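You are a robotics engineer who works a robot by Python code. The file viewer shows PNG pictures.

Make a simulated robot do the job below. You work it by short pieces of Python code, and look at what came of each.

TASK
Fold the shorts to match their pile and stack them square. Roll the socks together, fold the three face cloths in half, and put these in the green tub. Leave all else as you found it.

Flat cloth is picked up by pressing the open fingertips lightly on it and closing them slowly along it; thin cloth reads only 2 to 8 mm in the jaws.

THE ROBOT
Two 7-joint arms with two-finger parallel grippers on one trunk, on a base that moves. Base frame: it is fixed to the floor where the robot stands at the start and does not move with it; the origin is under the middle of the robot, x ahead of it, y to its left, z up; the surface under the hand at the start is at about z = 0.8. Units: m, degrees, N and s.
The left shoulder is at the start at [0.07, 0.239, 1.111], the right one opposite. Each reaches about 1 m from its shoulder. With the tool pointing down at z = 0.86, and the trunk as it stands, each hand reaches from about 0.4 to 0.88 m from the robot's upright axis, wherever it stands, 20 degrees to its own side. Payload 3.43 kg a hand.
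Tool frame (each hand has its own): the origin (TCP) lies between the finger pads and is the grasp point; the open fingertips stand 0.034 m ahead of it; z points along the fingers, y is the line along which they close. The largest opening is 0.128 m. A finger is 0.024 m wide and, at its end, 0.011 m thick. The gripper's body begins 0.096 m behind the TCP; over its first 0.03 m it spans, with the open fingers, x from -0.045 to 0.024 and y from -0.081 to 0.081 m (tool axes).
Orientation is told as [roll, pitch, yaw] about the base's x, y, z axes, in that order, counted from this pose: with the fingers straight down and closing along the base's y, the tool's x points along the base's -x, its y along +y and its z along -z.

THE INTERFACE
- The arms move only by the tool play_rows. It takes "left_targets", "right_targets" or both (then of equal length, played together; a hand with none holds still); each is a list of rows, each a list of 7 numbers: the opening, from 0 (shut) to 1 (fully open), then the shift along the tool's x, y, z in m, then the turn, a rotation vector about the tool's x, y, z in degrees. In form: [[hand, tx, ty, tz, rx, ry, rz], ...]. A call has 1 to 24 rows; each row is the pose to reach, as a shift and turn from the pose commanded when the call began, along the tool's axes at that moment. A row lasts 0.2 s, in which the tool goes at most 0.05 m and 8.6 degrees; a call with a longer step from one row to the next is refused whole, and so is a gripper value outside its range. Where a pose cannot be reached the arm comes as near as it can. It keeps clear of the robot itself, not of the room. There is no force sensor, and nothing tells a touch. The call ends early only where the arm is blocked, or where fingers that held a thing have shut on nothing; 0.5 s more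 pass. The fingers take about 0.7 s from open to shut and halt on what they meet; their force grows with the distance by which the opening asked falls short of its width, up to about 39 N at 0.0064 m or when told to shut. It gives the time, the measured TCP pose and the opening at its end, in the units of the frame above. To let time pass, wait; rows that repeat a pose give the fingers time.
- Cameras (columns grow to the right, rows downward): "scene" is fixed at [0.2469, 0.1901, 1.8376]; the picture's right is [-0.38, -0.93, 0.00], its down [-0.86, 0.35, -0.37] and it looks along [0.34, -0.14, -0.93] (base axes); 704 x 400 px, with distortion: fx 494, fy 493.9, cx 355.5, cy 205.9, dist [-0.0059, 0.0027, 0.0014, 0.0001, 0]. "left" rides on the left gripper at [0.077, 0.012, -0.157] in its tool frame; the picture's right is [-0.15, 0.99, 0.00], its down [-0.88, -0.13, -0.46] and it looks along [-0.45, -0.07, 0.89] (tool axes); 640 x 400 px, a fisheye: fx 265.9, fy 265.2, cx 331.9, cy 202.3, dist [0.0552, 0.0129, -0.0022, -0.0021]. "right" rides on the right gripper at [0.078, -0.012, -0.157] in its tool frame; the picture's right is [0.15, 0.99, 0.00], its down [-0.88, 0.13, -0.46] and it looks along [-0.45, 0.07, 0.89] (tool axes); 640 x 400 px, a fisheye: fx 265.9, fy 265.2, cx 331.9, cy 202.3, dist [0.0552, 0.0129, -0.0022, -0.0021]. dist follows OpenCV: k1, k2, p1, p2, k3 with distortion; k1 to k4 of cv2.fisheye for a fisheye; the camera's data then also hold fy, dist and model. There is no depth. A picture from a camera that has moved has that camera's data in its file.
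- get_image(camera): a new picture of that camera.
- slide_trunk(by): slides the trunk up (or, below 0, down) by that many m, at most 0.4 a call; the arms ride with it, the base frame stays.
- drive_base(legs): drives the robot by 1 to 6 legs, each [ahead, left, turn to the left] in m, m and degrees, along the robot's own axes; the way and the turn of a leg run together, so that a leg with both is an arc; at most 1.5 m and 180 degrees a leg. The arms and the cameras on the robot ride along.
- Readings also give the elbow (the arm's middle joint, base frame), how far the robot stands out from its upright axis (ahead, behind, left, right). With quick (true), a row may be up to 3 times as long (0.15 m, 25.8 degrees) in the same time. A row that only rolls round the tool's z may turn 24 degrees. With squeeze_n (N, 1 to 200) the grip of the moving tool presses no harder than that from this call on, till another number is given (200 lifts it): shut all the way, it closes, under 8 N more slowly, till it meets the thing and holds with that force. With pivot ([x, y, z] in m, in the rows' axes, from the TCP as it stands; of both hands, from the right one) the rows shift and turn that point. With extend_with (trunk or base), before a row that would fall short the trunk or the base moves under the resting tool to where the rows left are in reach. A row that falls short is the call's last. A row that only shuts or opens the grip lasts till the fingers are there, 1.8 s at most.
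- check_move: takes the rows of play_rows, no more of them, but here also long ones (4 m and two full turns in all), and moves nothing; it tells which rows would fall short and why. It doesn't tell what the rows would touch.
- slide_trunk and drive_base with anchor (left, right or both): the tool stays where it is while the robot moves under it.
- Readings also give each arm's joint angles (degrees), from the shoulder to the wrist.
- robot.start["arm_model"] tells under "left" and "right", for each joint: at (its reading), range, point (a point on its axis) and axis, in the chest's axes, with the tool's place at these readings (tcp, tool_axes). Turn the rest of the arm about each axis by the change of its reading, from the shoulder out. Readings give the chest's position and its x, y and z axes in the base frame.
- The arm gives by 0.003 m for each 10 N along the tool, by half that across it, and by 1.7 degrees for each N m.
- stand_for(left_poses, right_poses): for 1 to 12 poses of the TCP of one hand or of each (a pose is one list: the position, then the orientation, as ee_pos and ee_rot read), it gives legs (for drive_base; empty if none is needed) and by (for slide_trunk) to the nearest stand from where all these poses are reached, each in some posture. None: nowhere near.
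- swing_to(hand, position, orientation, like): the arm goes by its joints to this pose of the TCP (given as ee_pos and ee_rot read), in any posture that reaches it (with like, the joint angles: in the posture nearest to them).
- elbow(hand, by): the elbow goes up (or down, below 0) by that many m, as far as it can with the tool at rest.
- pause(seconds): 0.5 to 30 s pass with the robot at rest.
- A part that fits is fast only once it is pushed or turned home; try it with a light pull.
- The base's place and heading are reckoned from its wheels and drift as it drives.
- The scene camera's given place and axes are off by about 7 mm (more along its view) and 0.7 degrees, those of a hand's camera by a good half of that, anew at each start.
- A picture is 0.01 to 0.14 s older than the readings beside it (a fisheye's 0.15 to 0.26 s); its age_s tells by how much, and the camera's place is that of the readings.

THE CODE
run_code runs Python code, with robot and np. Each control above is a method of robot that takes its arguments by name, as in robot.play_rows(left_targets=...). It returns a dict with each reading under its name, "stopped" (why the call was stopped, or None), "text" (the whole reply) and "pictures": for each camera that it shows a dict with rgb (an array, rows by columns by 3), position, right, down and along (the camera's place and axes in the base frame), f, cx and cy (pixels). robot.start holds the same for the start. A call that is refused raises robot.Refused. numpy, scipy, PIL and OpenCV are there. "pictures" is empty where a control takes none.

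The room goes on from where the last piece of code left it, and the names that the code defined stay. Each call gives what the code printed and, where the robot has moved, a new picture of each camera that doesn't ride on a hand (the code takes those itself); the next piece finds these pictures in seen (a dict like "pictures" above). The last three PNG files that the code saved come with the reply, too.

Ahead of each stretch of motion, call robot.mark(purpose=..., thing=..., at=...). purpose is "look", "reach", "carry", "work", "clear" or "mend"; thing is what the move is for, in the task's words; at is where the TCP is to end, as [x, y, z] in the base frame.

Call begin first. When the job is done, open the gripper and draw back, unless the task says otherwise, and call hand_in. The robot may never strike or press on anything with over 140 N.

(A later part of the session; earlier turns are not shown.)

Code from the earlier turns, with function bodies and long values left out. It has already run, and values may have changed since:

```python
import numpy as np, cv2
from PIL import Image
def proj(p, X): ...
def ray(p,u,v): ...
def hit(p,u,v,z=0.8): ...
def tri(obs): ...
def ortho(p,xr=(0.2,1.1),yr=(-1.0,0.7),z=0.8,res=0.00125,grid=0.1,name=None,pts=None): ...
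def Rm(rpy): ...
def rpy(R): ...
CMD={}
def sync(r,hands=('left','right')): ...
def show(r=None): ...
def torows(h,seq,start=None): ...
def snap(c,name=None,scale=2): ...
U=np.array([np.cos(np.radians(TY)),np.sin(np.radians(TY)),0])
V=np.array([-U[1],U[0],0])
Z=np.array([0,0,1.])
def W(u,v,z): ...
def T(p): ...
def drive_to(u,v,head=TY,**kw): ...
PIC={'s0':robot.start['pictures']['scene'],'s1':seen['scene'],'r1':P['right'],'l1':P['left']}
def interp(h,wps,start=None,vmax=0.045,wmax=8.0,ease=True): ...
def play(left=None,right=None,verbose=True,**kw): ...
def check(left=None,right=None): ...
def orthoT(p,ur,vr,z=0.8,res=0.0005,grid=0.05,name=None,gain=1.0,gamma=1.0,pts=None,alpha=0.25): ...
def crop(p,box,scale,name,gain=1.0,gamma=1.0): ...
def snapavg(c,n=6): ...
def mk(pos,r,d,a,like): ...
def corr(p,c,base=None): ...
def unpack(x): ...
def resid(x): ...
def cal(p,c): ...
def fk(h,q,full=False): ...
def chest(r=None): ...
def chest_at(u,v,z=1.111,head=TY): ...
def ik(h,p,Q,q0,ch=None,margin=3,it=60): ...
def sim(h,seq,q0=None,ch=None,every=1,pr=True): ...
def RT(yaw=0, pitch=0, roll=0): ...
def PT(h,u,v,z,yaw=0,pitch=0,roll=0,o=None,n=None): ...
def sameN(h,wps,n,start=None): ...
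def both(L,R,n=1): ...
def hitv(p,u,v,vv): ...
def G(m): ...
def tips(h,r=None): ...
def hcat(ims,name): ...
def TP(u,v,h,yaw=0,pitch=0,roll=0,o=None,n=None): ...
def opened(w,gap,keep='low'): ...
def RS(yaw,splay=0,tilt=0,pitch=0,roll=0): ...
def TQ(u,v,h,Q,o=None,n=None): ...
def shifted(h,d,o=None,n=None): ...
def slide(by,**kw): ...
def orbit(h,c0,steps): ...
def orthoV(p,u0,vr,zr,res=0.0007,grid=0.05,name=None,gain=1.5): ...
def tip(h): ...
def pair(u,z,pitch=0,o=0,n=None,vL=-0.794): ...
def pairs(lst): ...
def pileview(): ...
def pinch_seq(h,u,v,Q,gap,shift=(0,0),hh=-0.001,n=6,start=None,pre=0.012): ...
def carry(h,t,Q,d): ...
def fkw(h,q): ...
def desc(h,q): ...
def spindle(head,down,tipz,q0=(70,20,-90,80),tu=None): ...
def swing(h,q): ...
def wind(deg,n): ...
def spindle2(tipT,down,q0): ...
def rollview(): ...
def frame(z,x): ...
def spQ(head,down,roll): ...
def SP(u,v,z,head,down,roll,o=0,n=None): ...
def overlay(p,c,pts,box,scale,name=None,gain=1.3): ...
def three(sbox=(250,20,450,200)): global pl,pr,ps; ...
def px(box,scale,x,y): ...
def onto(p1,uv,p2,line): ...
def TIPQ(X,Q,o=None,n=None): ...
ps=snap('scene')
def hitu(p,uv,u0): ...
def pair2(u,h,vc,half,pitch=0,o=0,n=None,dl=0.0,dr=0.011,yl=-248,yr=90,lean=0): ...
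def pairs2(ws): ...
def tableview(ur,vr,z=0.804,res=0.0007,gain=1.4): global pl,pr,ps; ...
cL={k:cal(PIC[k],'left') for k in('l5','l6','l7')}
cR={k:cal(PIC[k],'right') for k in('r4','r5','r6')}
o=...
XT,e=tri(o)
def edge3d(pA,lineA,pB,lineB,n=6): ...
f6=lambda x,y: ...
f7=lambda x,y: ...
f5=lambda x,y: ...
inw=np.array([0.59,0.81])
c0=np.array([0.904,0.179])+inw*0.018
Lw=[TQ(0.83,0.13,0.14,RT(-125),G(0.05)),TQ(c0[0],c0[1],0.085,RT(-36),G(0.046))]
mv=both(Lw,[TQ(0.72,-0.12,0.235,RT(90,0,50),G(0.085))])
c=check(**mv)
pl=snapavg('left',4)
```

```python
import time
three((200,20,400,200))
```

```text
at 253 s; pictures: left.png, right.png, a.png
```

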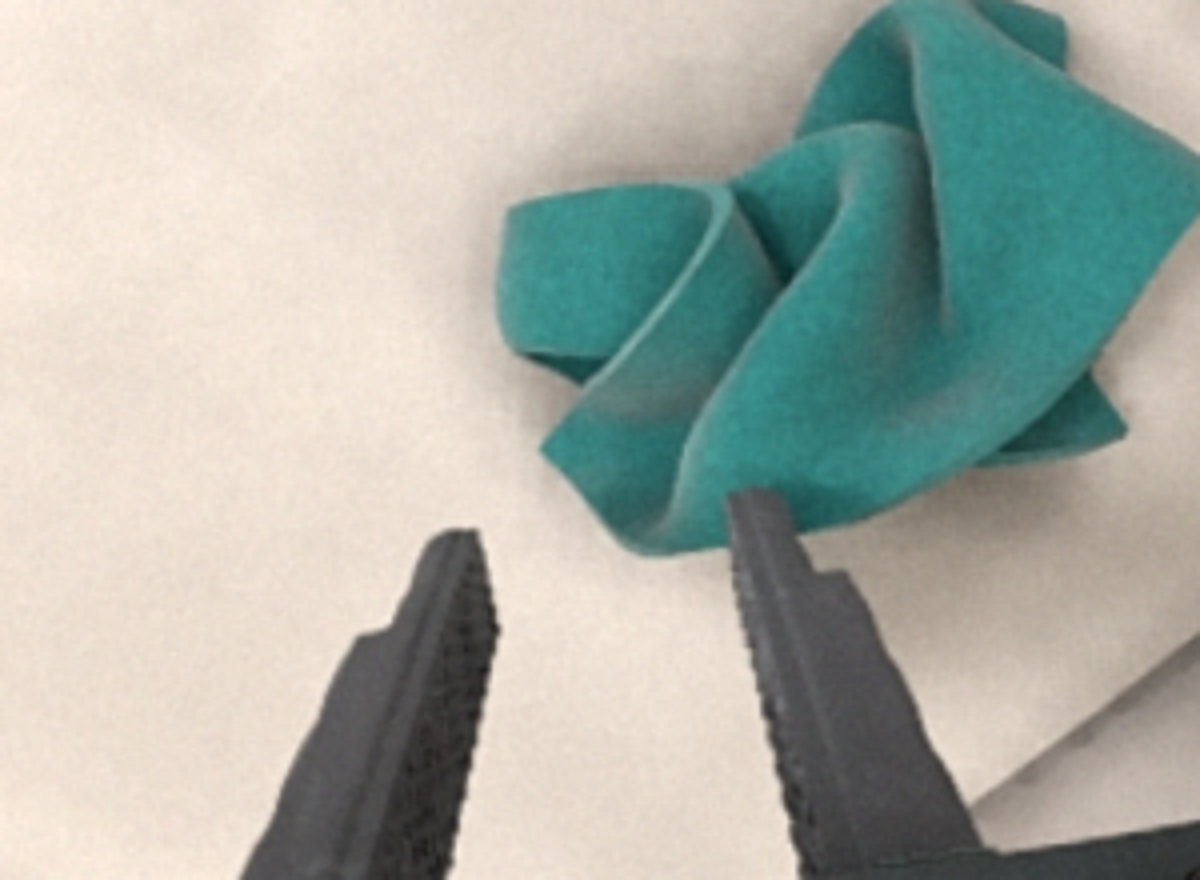

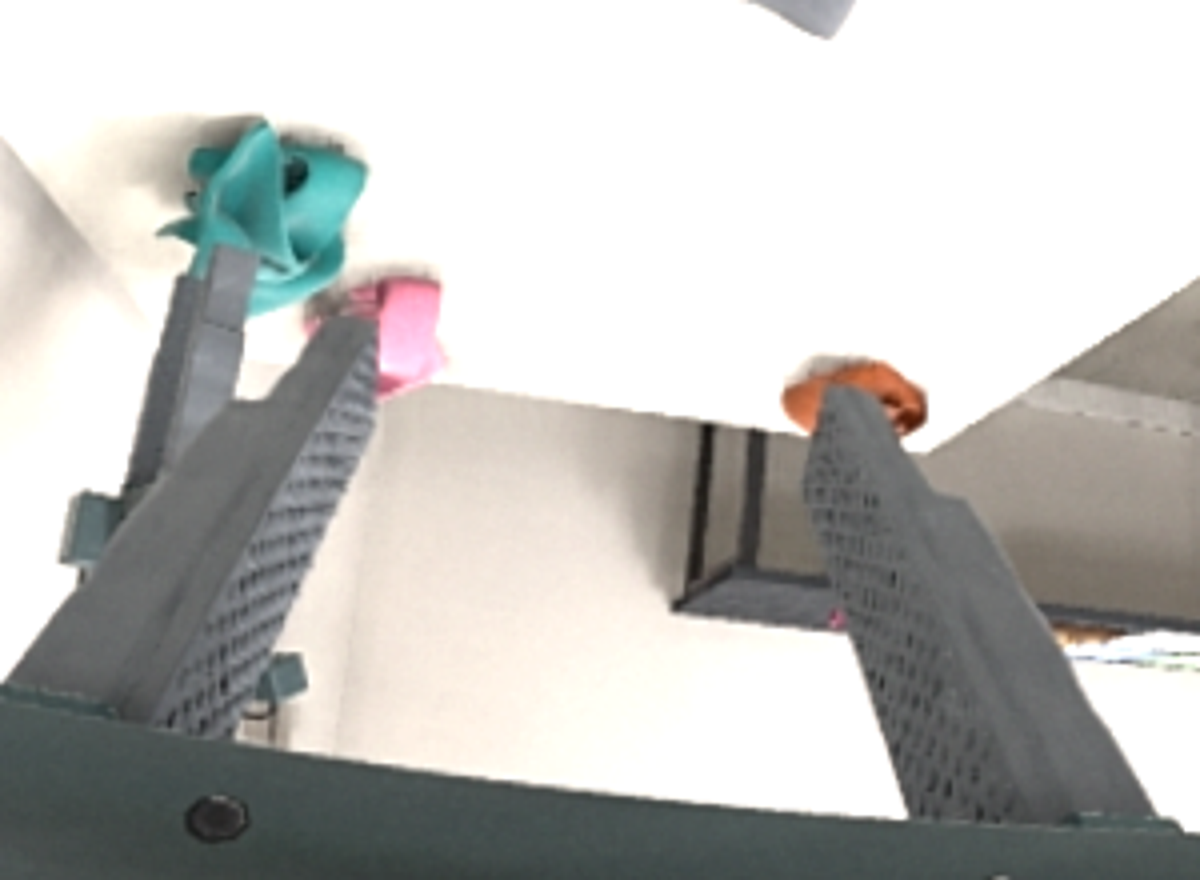

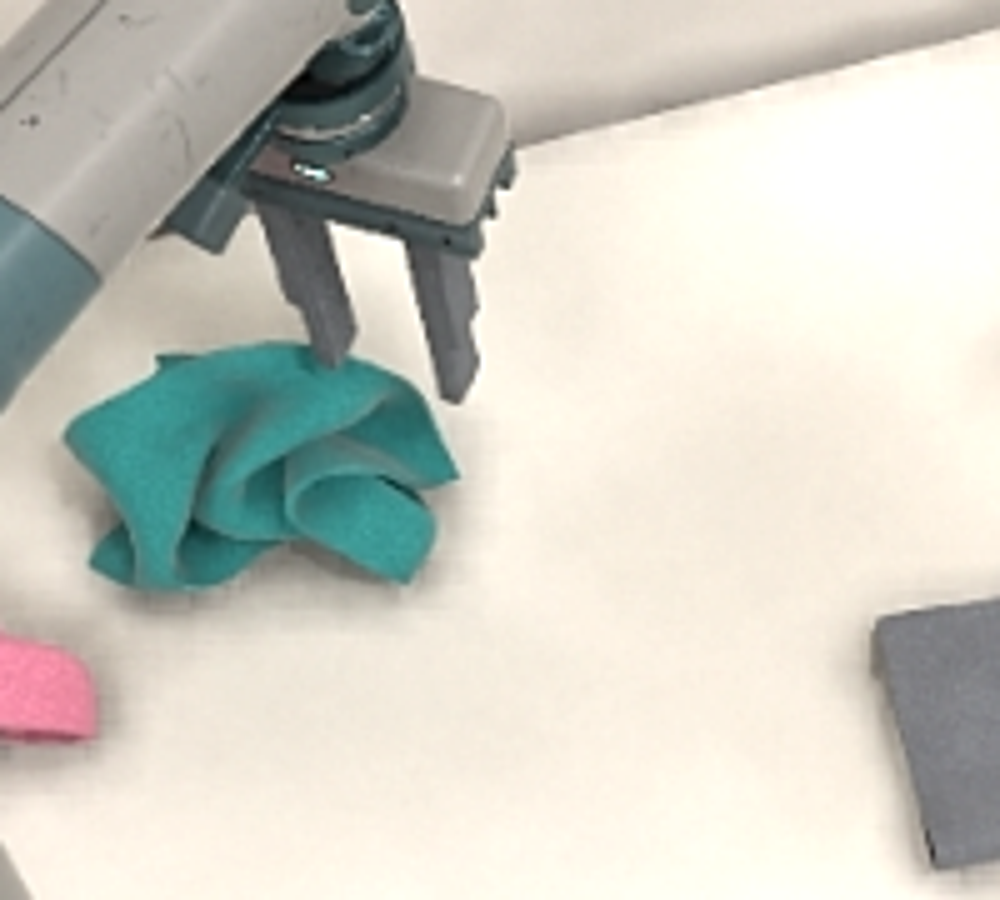

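```python
Q=RT(-36); c=W(0.910,0.191,0.806); gap=0.038
pts=[c+Q[:,1]*s*(gap/2+d)+Q[:,0]*x for s in(-1,1) for d in(0,0.011) for x in(-0.010,0.010)]
a=overlay(pl,'left',pts,(280,60,440,220),5); b=overlay(ps,'scene',pts,(230,70,320,160),9)
hcat([a,b],'a.png')
pts2=[p+np.array([0,0,0.03]) for p in pts]
a=overlay(pl,'left',pts2,(280,60,440,220),5); b=overlay(ps,'scene',pts2,(230,70,320,160),9)
hcat([a,b],'b.png')
```

```text
at 253 s; pictures: a.png, b.png
```

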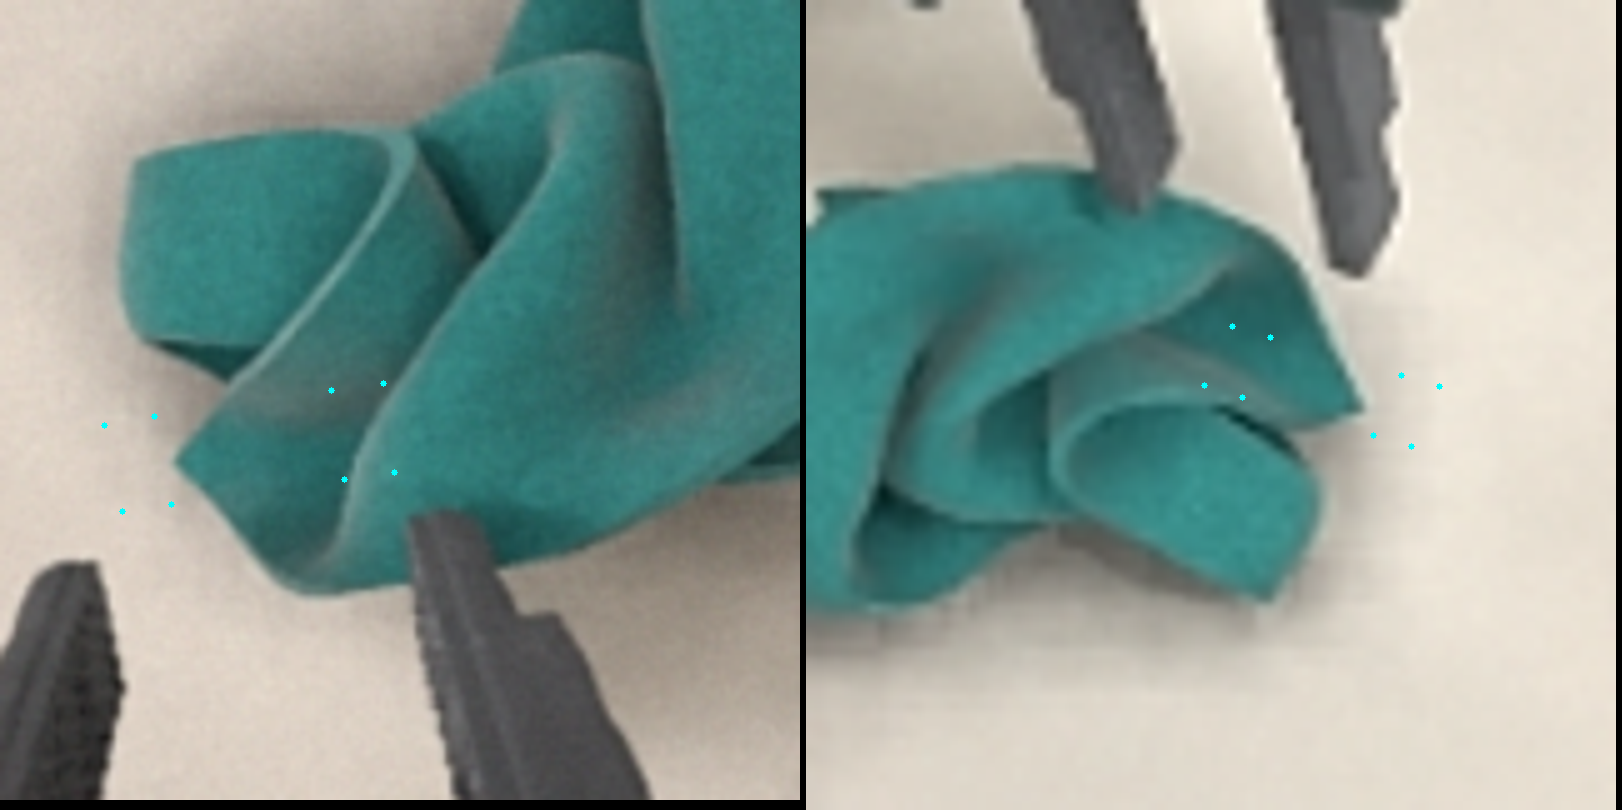

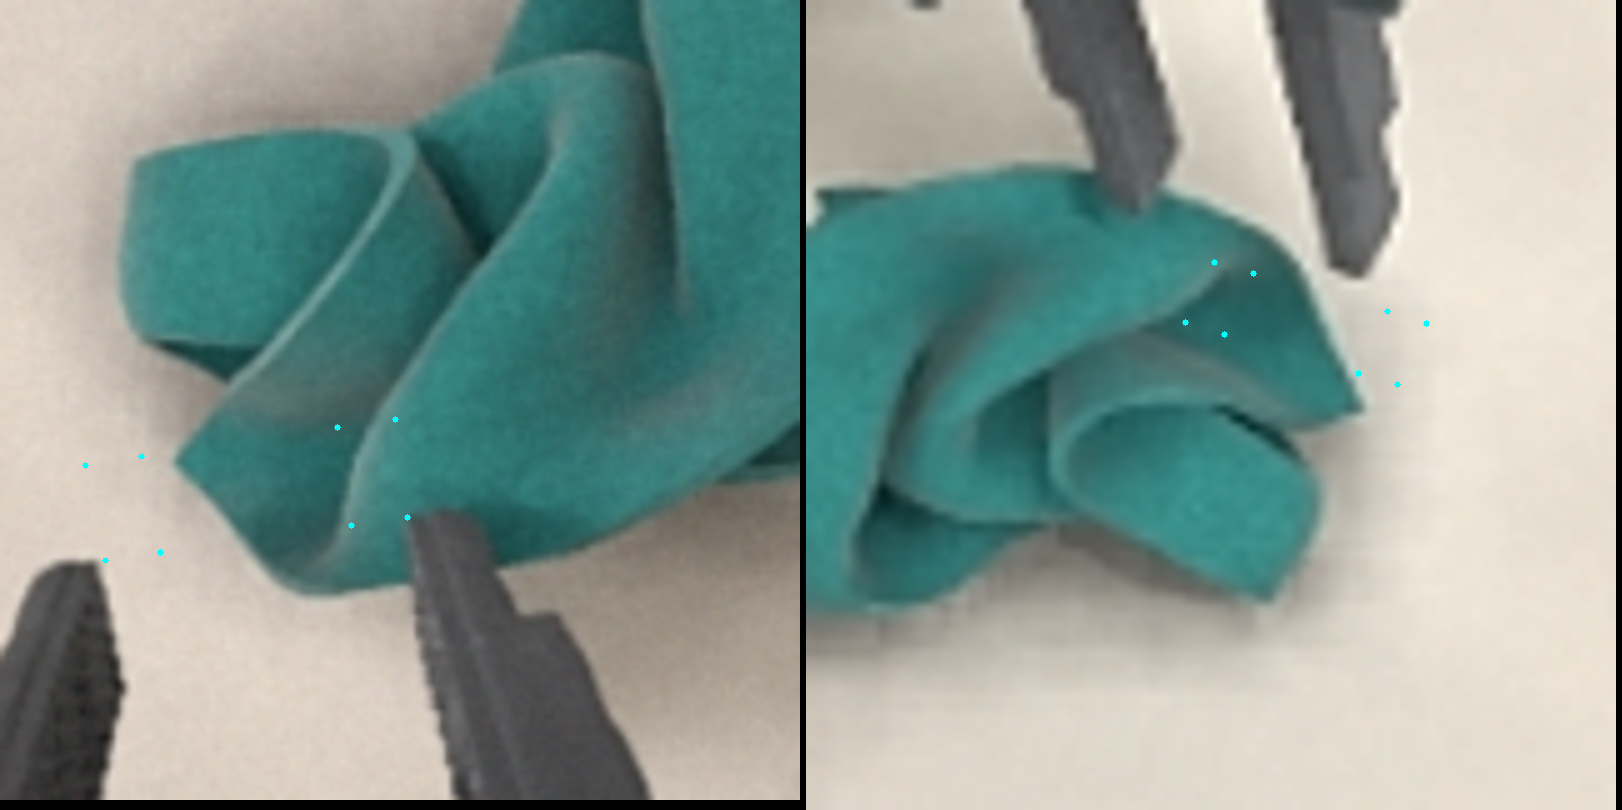

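```python
Q=RT(-36); e=np.array([0.588,0.809]); gap=0.037
c=np.array([0.900,0.177])+e*(gap/2-0.001)
robot.mark(purpose='reach',thing='teal face cloth',at=[float(x) for x in TQ(c[0],c[1],0,Q)[0]])
s=interp('left',[TQ(*(c-0.011*e),0.040,Q,G(gap),2),TQ(*(c-0.008*e),0.022,Q,G(gap),1)])
s+=pinch_seq('left',c[0],c[1],Q,gap,shift=tuple(0.004*e),hh=-0.0005,n=6,start=s[-1],pre=0.012)
r=play(left=s)
three((200,20,400,200))
```

```text
t 256.2 stopped: None base [0.1714, 0.06, -5.1] chest z 1.2515
  left [0.9287, 0.1121, 0.8425] [0.6, 0.1, -41.1] open 0.0025 q [76.5, 16.0, -91.9, 58.0, 81.1, -78.5, 7.5] elb [0.682, 0.337, 1.153]
  right [0.7037, -0.211, 1.0578] [-0.1, -50.2, 84.6] open 0.085 q [72.9, 63.1, -73.7, 108.6, 122.3, -60.1, -55.6] elb [0.4, -0.574, 1.196]
at 256 s; pictures: scene, left.png, right.png, a.png
```

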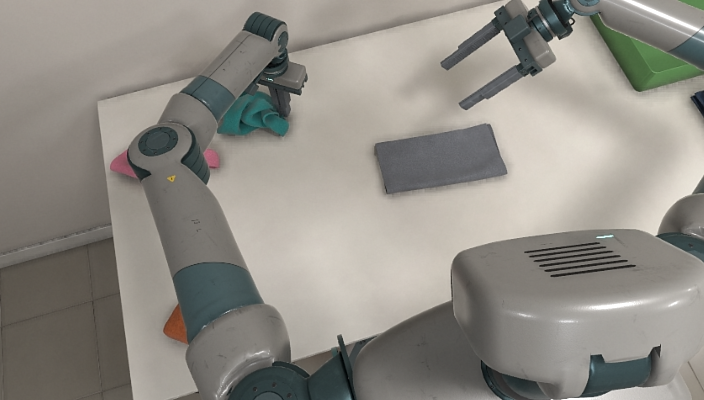

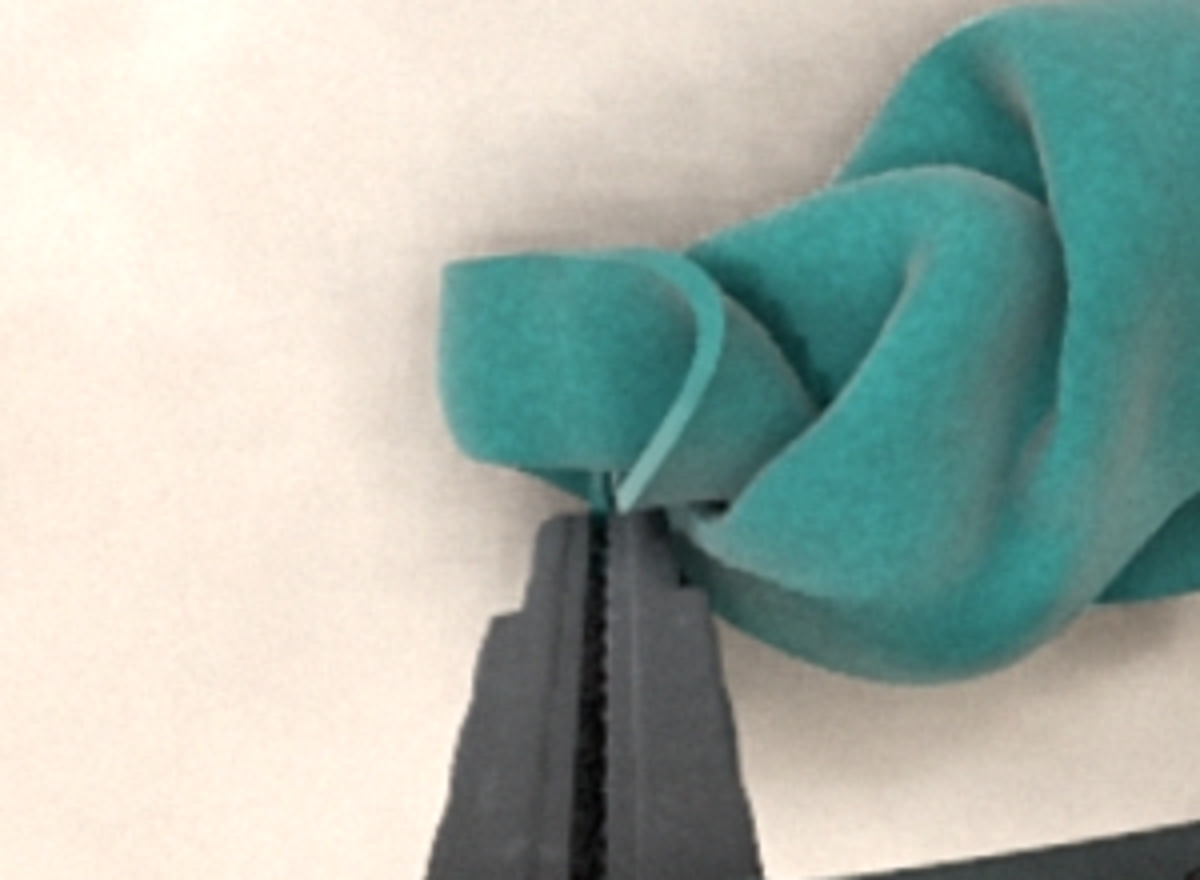

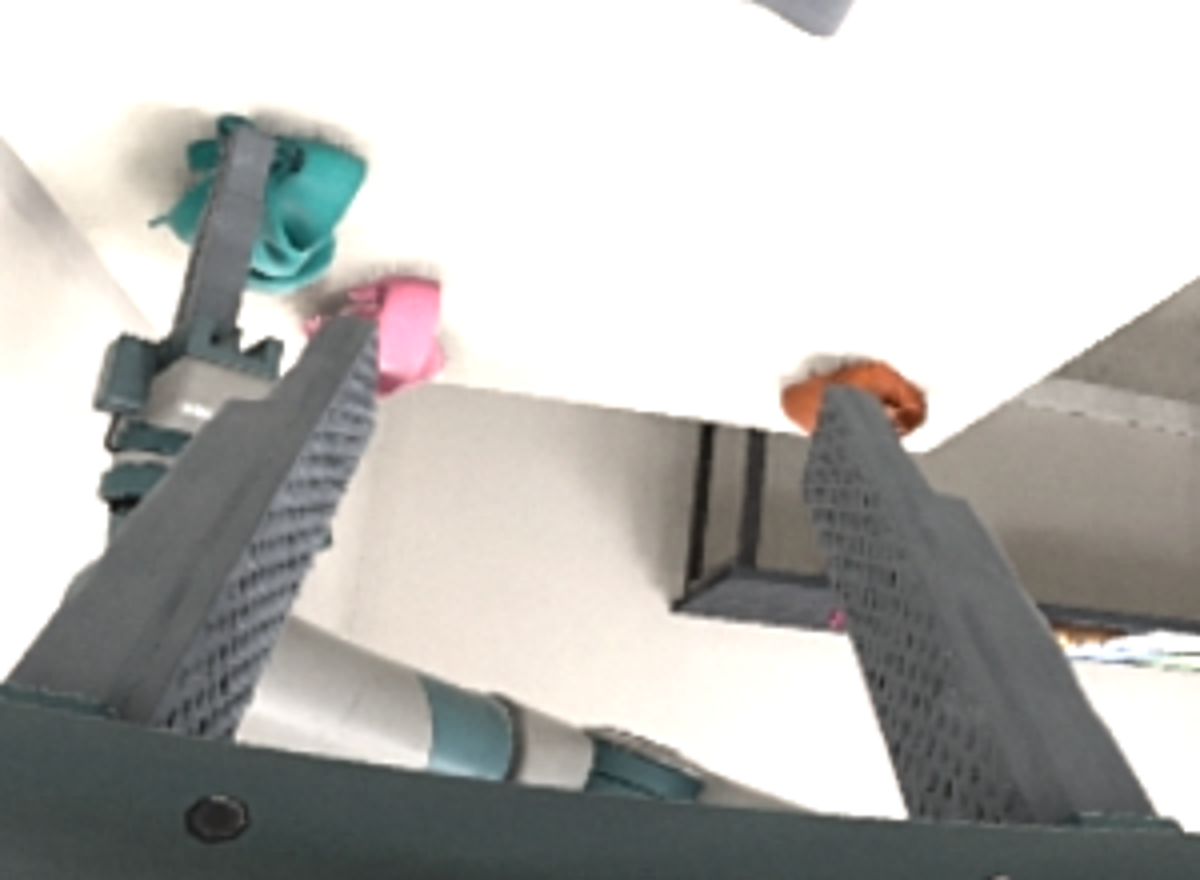

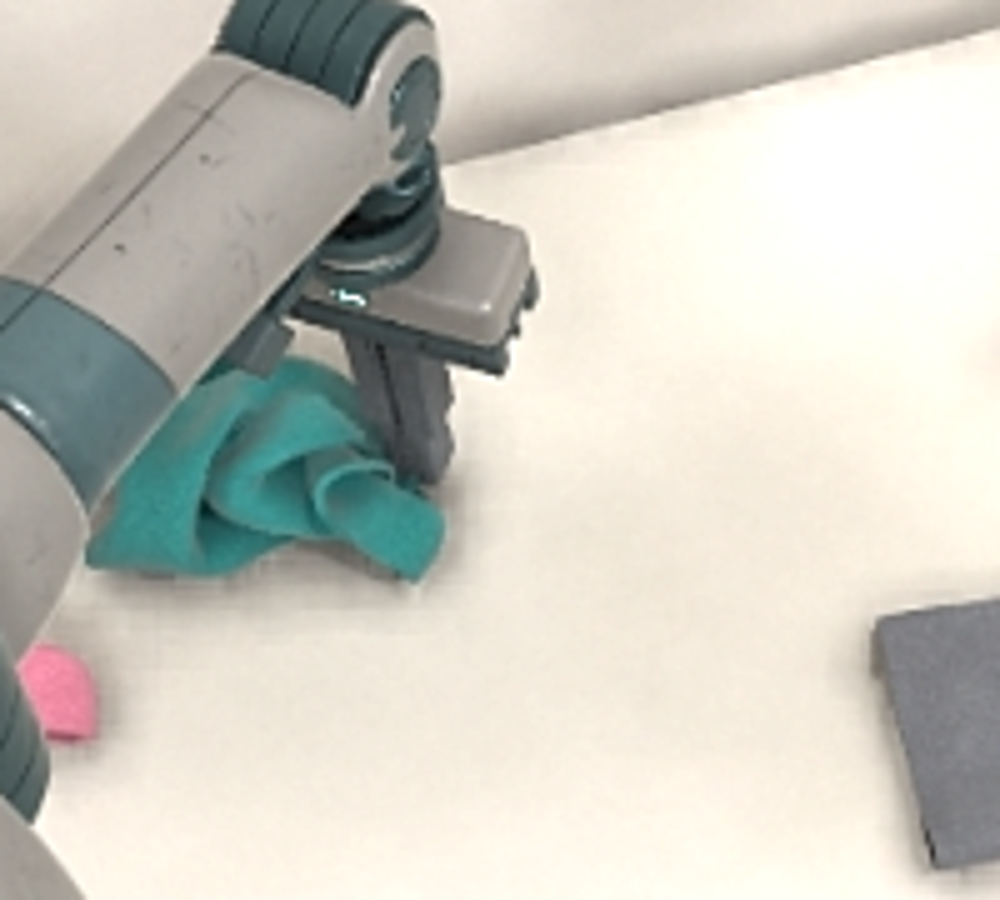

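```python
robot.mark(purpose='carry',thing='teal face cloth',at=[float(x) for x in TP(0.79,0.13,0.44,0)[0]])
s=interp('left',[TP(0.911,0.19,0.02,-36,o=0,n=2),TP(0.905,0.19,0.10,-34,o=0,n=3),TP(0.87,0.18,0.28,-20,o=0,n=5),TP(0.81,0.145,0.42,-3,o=0,n=4),TP(0.79,0.13,0.44,0,o=0,n=2)])
c=check(left=s)
if 'every row' in c['text']:
    r=play(left=s)
    time.sleep(1.0)
    three((200,0,400,200))
```

```text
every row is in reach
OFF left 0.1172 12.8
time_s: 259.0
left_ee_pos: [0.8554, 0.0876, 1.1779]
left_ee_rot: [0.2, 0.0, -18.0]
left_opening: 0.0
left_joint angles: [101.3, 20.6, -82.9, 78.0, 98.0, -102.9, 46.4]
left_elbow: [0.68, 0.371, 1.337]
right_ee_pos: [0.7038, -0.2113, 1.0578]
right_ee_rot: [-0.1, -50.2, 84.5]
right_opening: 0.085
right_joint angles: [73.8, 63.3, -74.8, 108.7, 122.7, -59.7, -55.9]
right_elbow: [0.4, -0.575, 1.199]
left joints allow a turn about the tool's z of: [210.0, -130.0]
trunk travel left (down, up): [-0.732, 0.208]
robot x, y, heading: [0.1714, 0.06, -5.1]
stands out: [0.73, 0.3, 0.44, 0.69]
chest position: [0.1788, 0.0549, 1.2518]
chest axes: [[0.9955, -0.0948, -0.0037], [0.0948, 0.9955, 0.0016], [0.0035, -0.002, 1.0]]
stopped in row 12 (left hand): the held thing left the tool; the commanded pose is now the measured one
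at 259 s; pictures: scene, left.png, right.png, a.png
```

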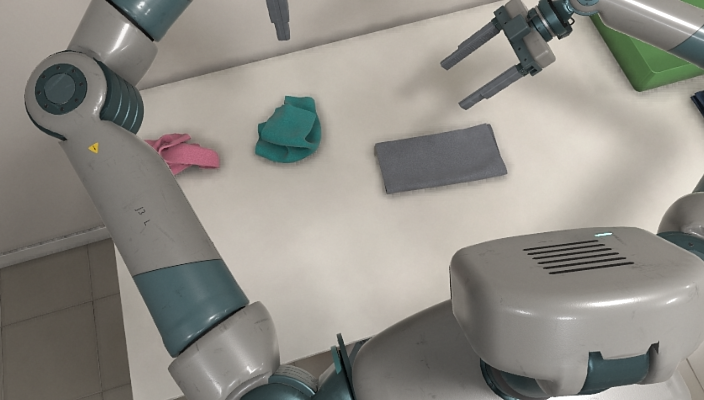

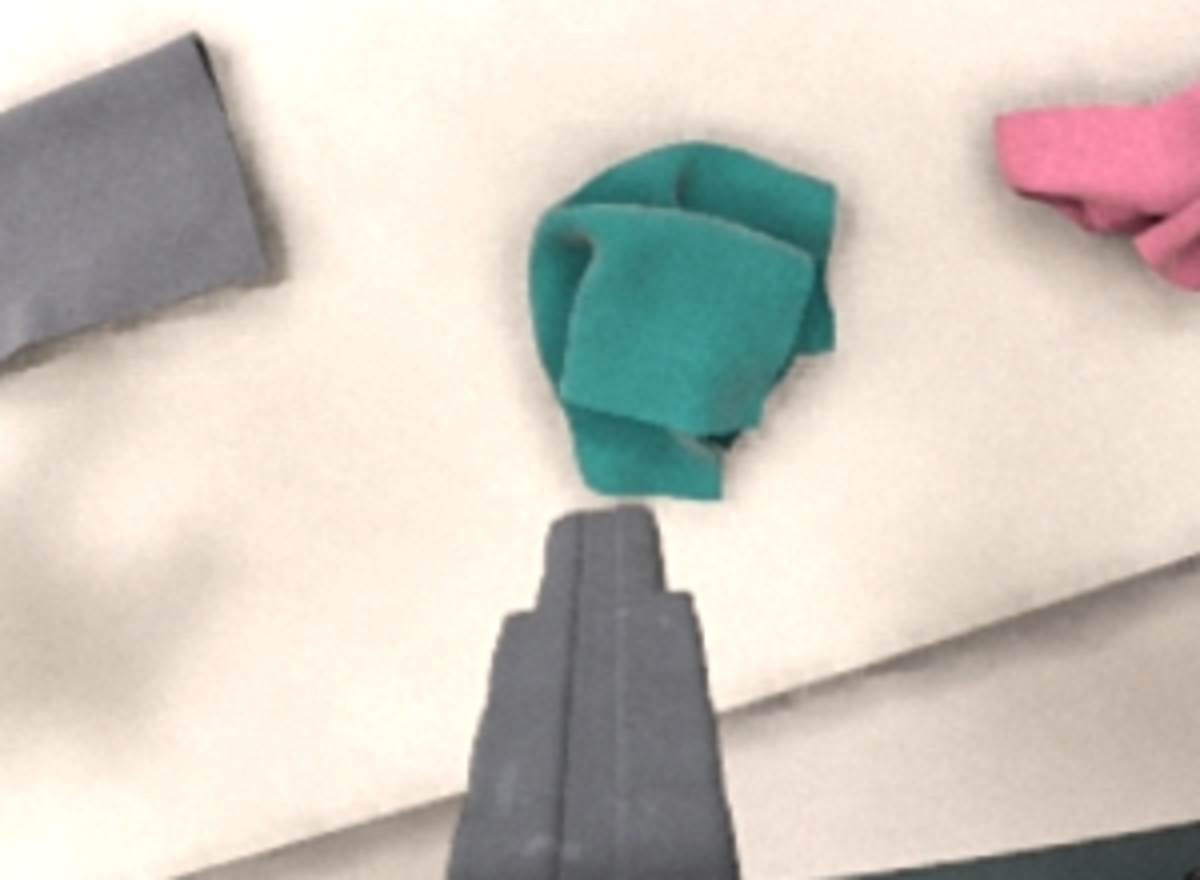

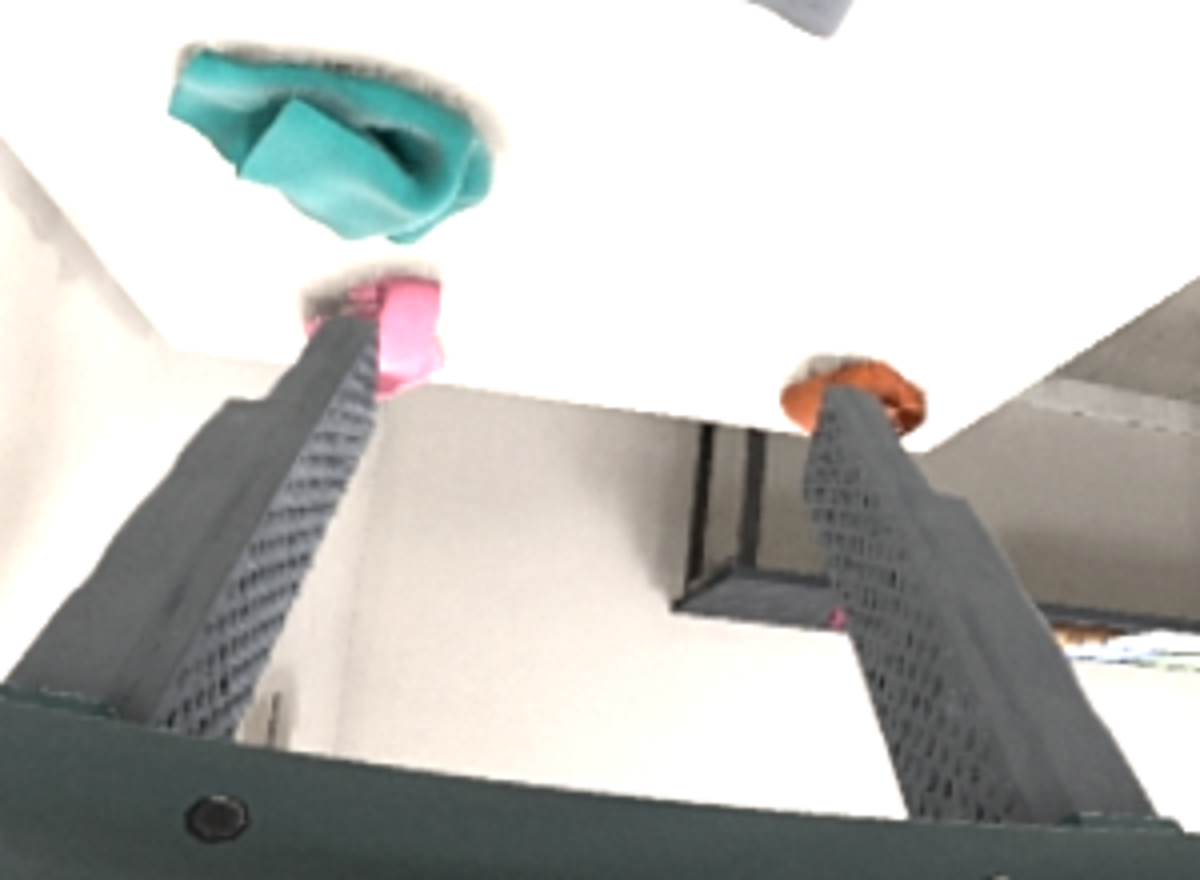

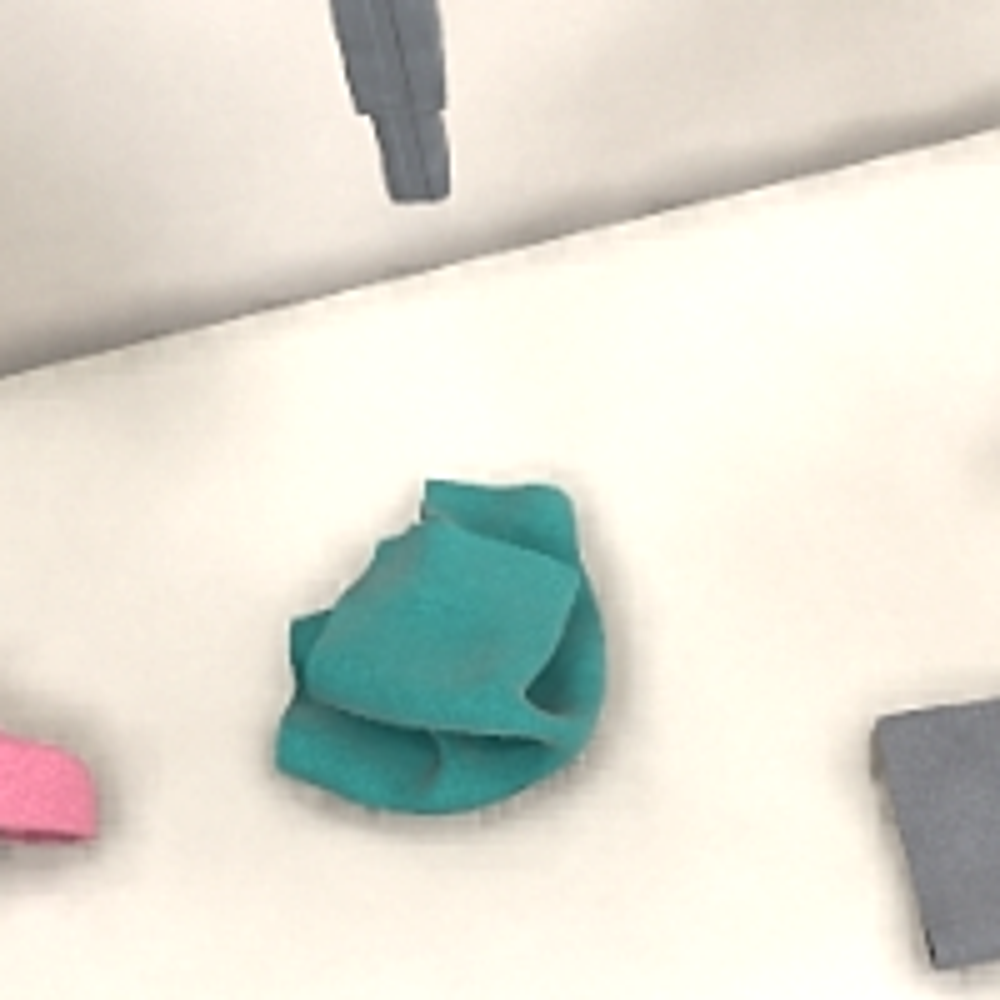

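```python
pl=snapavg('left',5); pr=snapavg('right',5); ps=snapavg('scene',5)
PIC['l10']=pl; PIC['r10']=pr; PIC['s10']=ps
BL=(300,65,400,175); BR=(210,80,320,150); BS=(245,85,330,170)
crop(pl,BL,9,'left.png',gain=1.7); crop(pr,BR,10,'right.png',gain=1.7); crop(ps,BS,11,'a.png',gain=1.7)
L=cal(pl,'left');R_=cal(pr,'right');Sc=cal(ps,'scene')
X,e=tri([(L,*px((180,40),4,563,402)),(Sc,*px((200,0),5,578,570)),(R_,*px((180,80),4,293,100))]); print(T(X).round(4),np.round(e,4))
```

```text
[0.8768 0.125  0.824 ] [0.0037 0.0034 0.0005]
at 259 s; pictures: left.png, right.png, a.png
```

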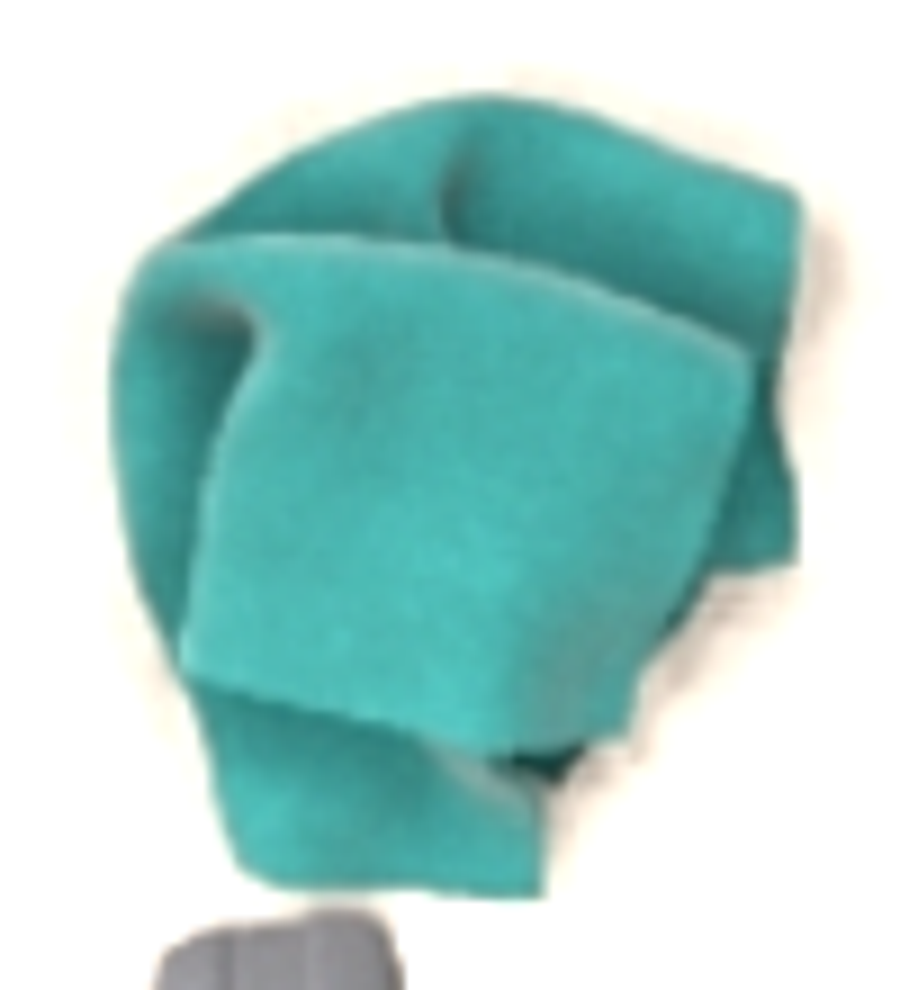

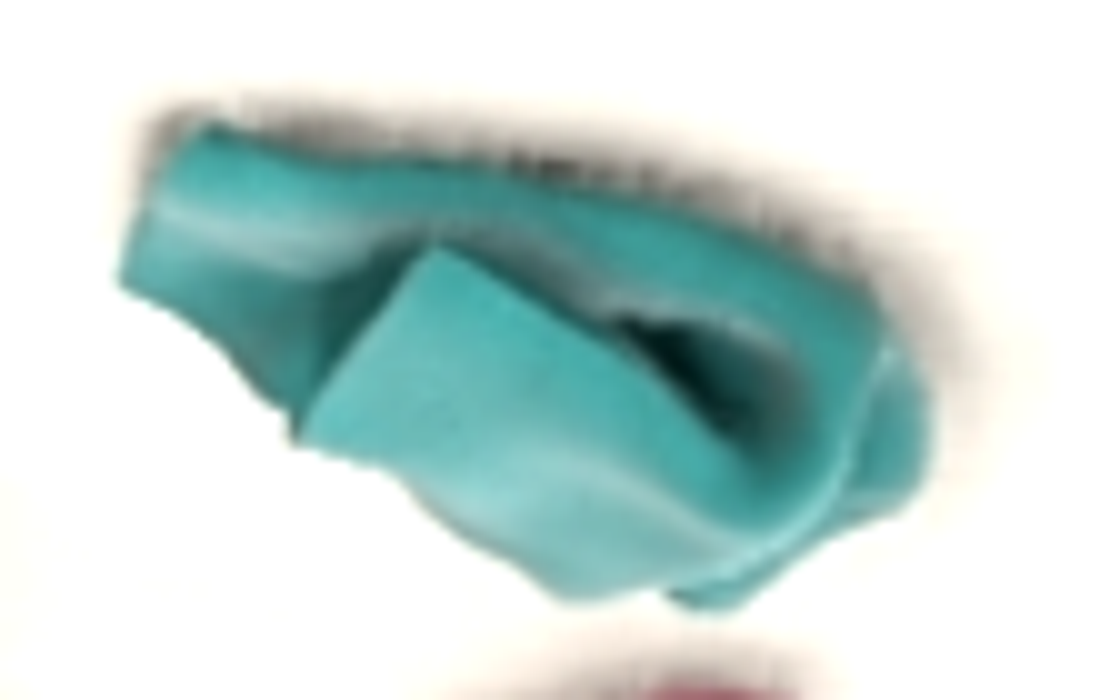

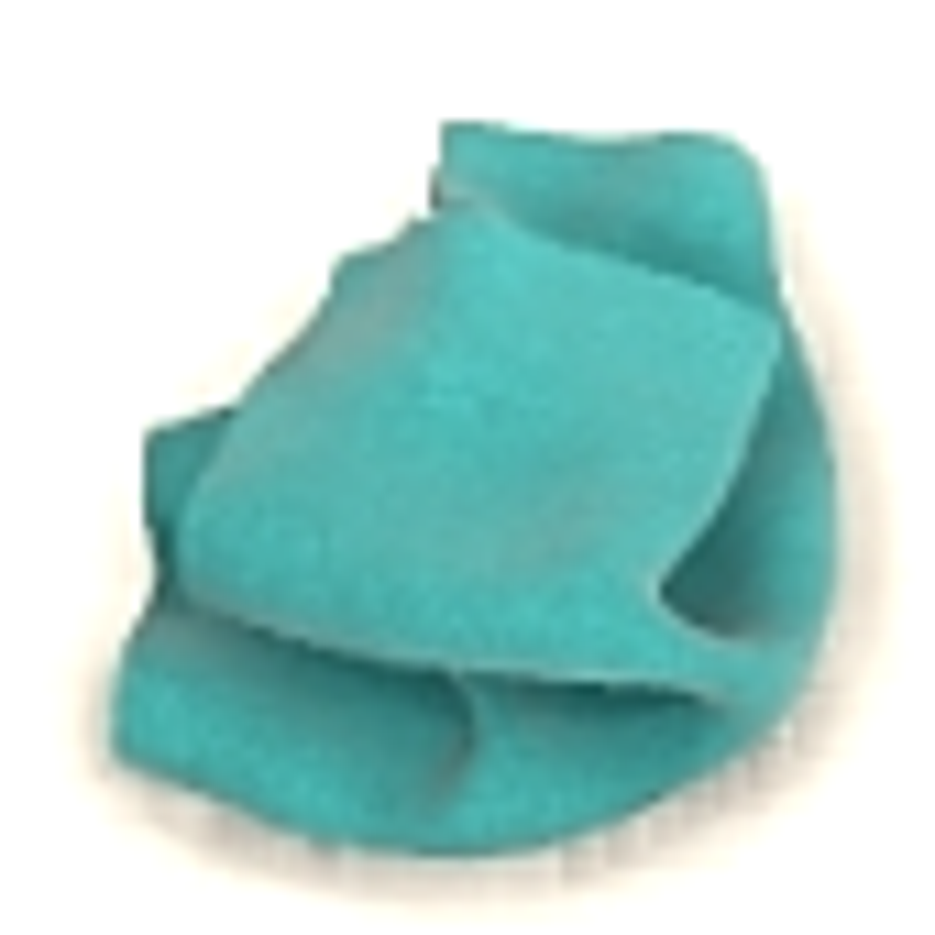

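```python
def t3(l=None,s=None,r=None,lab=''):
    ob=[]
    if l: ob.append((L,*px(BL,sl_,*l)))
    if s: ob.append((Sc,*px(BS,ss_,*s)))
    if r: ob.append((R_,*px(BR,sr_,*r)))
    X,e=tri(ob); print(lab,T(X).round(4),np.round(e,4)); return X
sl_,ss_,sr_=9,11,10
K=t3((182,668),(783,320),(435,245),'corner')
A=t3((480,755),(465,205),(300,440),'A')
B=t3((268,335),(655,595),(765,500),'B')
C=t3((750,360),(185,570),(570,600),'C')
D=t3((545,897),(445,122),(120,280),'D far tip')
E=t3((245,870),(750,145),(205,125),'E')
F=t3((797,565),(145,430),None,'F')
Gp=t3((800,195),(115,750),(710,612),'G')
Hh=t3((150,260),(790,690),(880,340),'H')
```

```text
corner [0.8756 0.1242 0.8236] [0.0026 0.0027 0.0005]
A [0.9131 0.1809 0.8395] [0.0049 0.0048 0.0003]
B [0.8097 0.1697 0.8455] [0.0045 0.005  0.0023]
C [0.8578 0.2614 0.8288] [0.0035 0.0074 0.0096]
D far tip [0.9624 0.1804 0.8033] [0.0032 0.0036 0.0015]
E [0.9291 0.1174 0.8063] [0.0031 0.0038 0.0029]
F [0.9121 0.2629 0.7871] [0.0034 0.0034]
G [0.8286 0.2856 0.816 ] [0.0036 0.0083 0.0095]
H [0.7904 0.149  0.8191] [0.0012 0.0012 0.0006]
at 259 s; pictures: none, as the robot has not moved
```

```python
def HD(hd,dn):
    a=np.radians(hd); d=np.radians(dn); return (np.cos(a)*U+np.sin(a)*V)*np.cos(d)-np.sin(d)*Z
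def QS(hd,dn,side=1):
    a=np.radians(hd); return frame(HD(hd,dn),side*(np.sin(a)*U-np.cos(a)*V))
def LOW(X,Q,gap,n=None):
    """pose with the front edge of the lower finger's pad at X"""
    y=Q[:,1]*np.sign(Q[2,1]); return (X+y*gap/2-0.034*Q[:,2],Q,G(gap),n)
Qa=QS(66,26)
ent=K+(B-K)/np.linalg.norm(B-K)*0.032; print(T(ent))
pre=ent-HD(66,15)*0.045
s=interp('right',[LOW(pre+0.06*Z-HD(66,0)*0.05,Qa,0.045),LOW(pre,Qa,0.045,3),LOW(ent+HD(66,15)*0.028-0.005*Z,Qa,0.045,3)])
q,w=sim('right',s,every=3); c=check(right=s)
print(fkw('right',q)[2][:,2].round(3))
```

```text
[0.8501635  0.1417501  0.83201149]
right 0 [ 0.728 -0.128  1.047] [ 70.  61. -71. 109. 117. -58. -59.] err 0.0 0.0 elb [ 0.46 -0.53  1.18]
right 3 [ 0.753 -0.073  1.011] [ 62.  54. -67. 112. 100. -49. -71.] err 0.0 0.0 elb [ 0.48 -0.5   1.13]
right 6 [ 0.779 -0.018  0.975] [ 56.  48. -67. 111.  85. -39. -85.] err 0.0 0.0 elb [ 0.5  -0.47  1.09]
right 9 [0.804 0.037 0.939] [  53.   41.  -70.  105.   76.  -28. -106.] err 0.0 0.0 elb [ 0.52 -0.43  1.05]
right 12 [0.824 0.083 0.879] [  52.   33.  -75.   95.   77.  -22. -111.] err 0.0 0.0 elb [ 0.54 -0.38  1.03]
right 15 [0.853 0.148 0.855] [  55.   24.  -79.   84.   79.  -19. -112.] err 0.0 0.0 elb [ 0.57 -0.31  1.02]
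every row is in reach
[1.252 1.251 1.183 1.021 0.99  0.958 0.934]
at 259 s; pictures: scene
```

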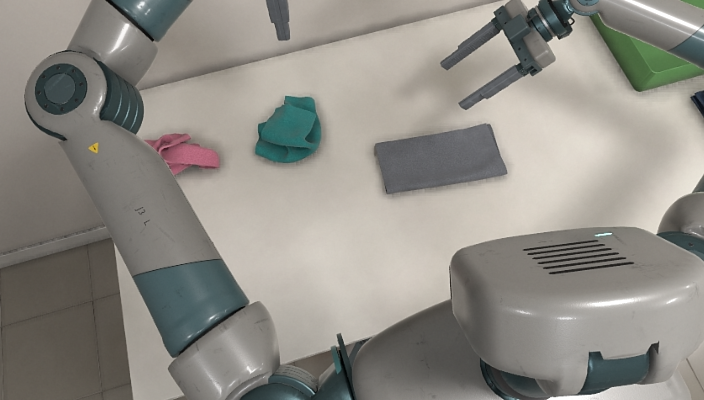

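```python
r=robot.get_image(camera='scene'); print(r['text'][:900])
for h in CMD: print(h,T(tip(h)).round(3),CMD[h][2])
Image.fromarray(r['pictures']['scene']['rgb']).save('a.png')
```

```text
taken
left [0.844 0.165 1.144] 0.0
right [ 0.72  -0.12   1.037] 0.6640625
at 259 s; pictures: a.png
```

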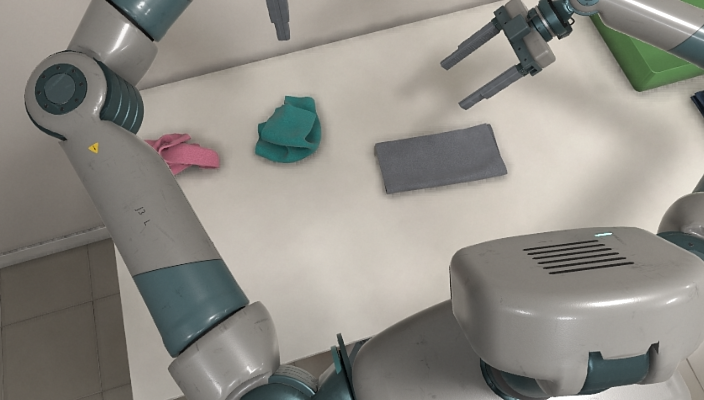

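```python
robot.mark(purpose='mend',thing='teal face cloth',at=[float(x) for x in LOW(pre,Qa,0.045)[0]])
s=interp('right',[LOW(pre+0.06*Z-HD(66,0)*0.05,Qa,0.045),LOW(pre,Qa,0.045,3)])
r=play(right=s)
pl=snapavg('left',4); pr=snapavg('right',4); ps=snapavg('scene',4)
PIC['l11']=pl; PIC['r11']=pr; PIC['s11']=ps
BL=(270,55,400,175); BR=(200,60,480,260); BS=(245,85,350,190)
sl_,ss_,sr_=8,9,4
crop(pl,BL,8,'left.png',gain=1.5); crop(pr,BR,4,'right.png',gain=1.6); crop(ps,BS,9,'a.png',gain=1.5)
```

```text
t 262.8 stopped: None base [0.1714, 0.06, -5.1] chest z 1.2519
  left [0.8564, 0.0893, 1.1774] [0.1, 0.2, -18.0] open 0.0 q [101.3, 20.6, -82.9, 78.0, 98.1, -103.0, 46.3] elb [0.68, 0.371, 1.337]
  right [0.8305, 0.0082, 0.878] [-64.3, 0.0, 150.3] open 0.045 q [56.5, 34.6, -82.3, 95.4, 75.2, -17.2, -105.2] elb [0.5111, -0.433, 1.051]
at 263 s; pictures: scene, left.png, right.png, a.png
```

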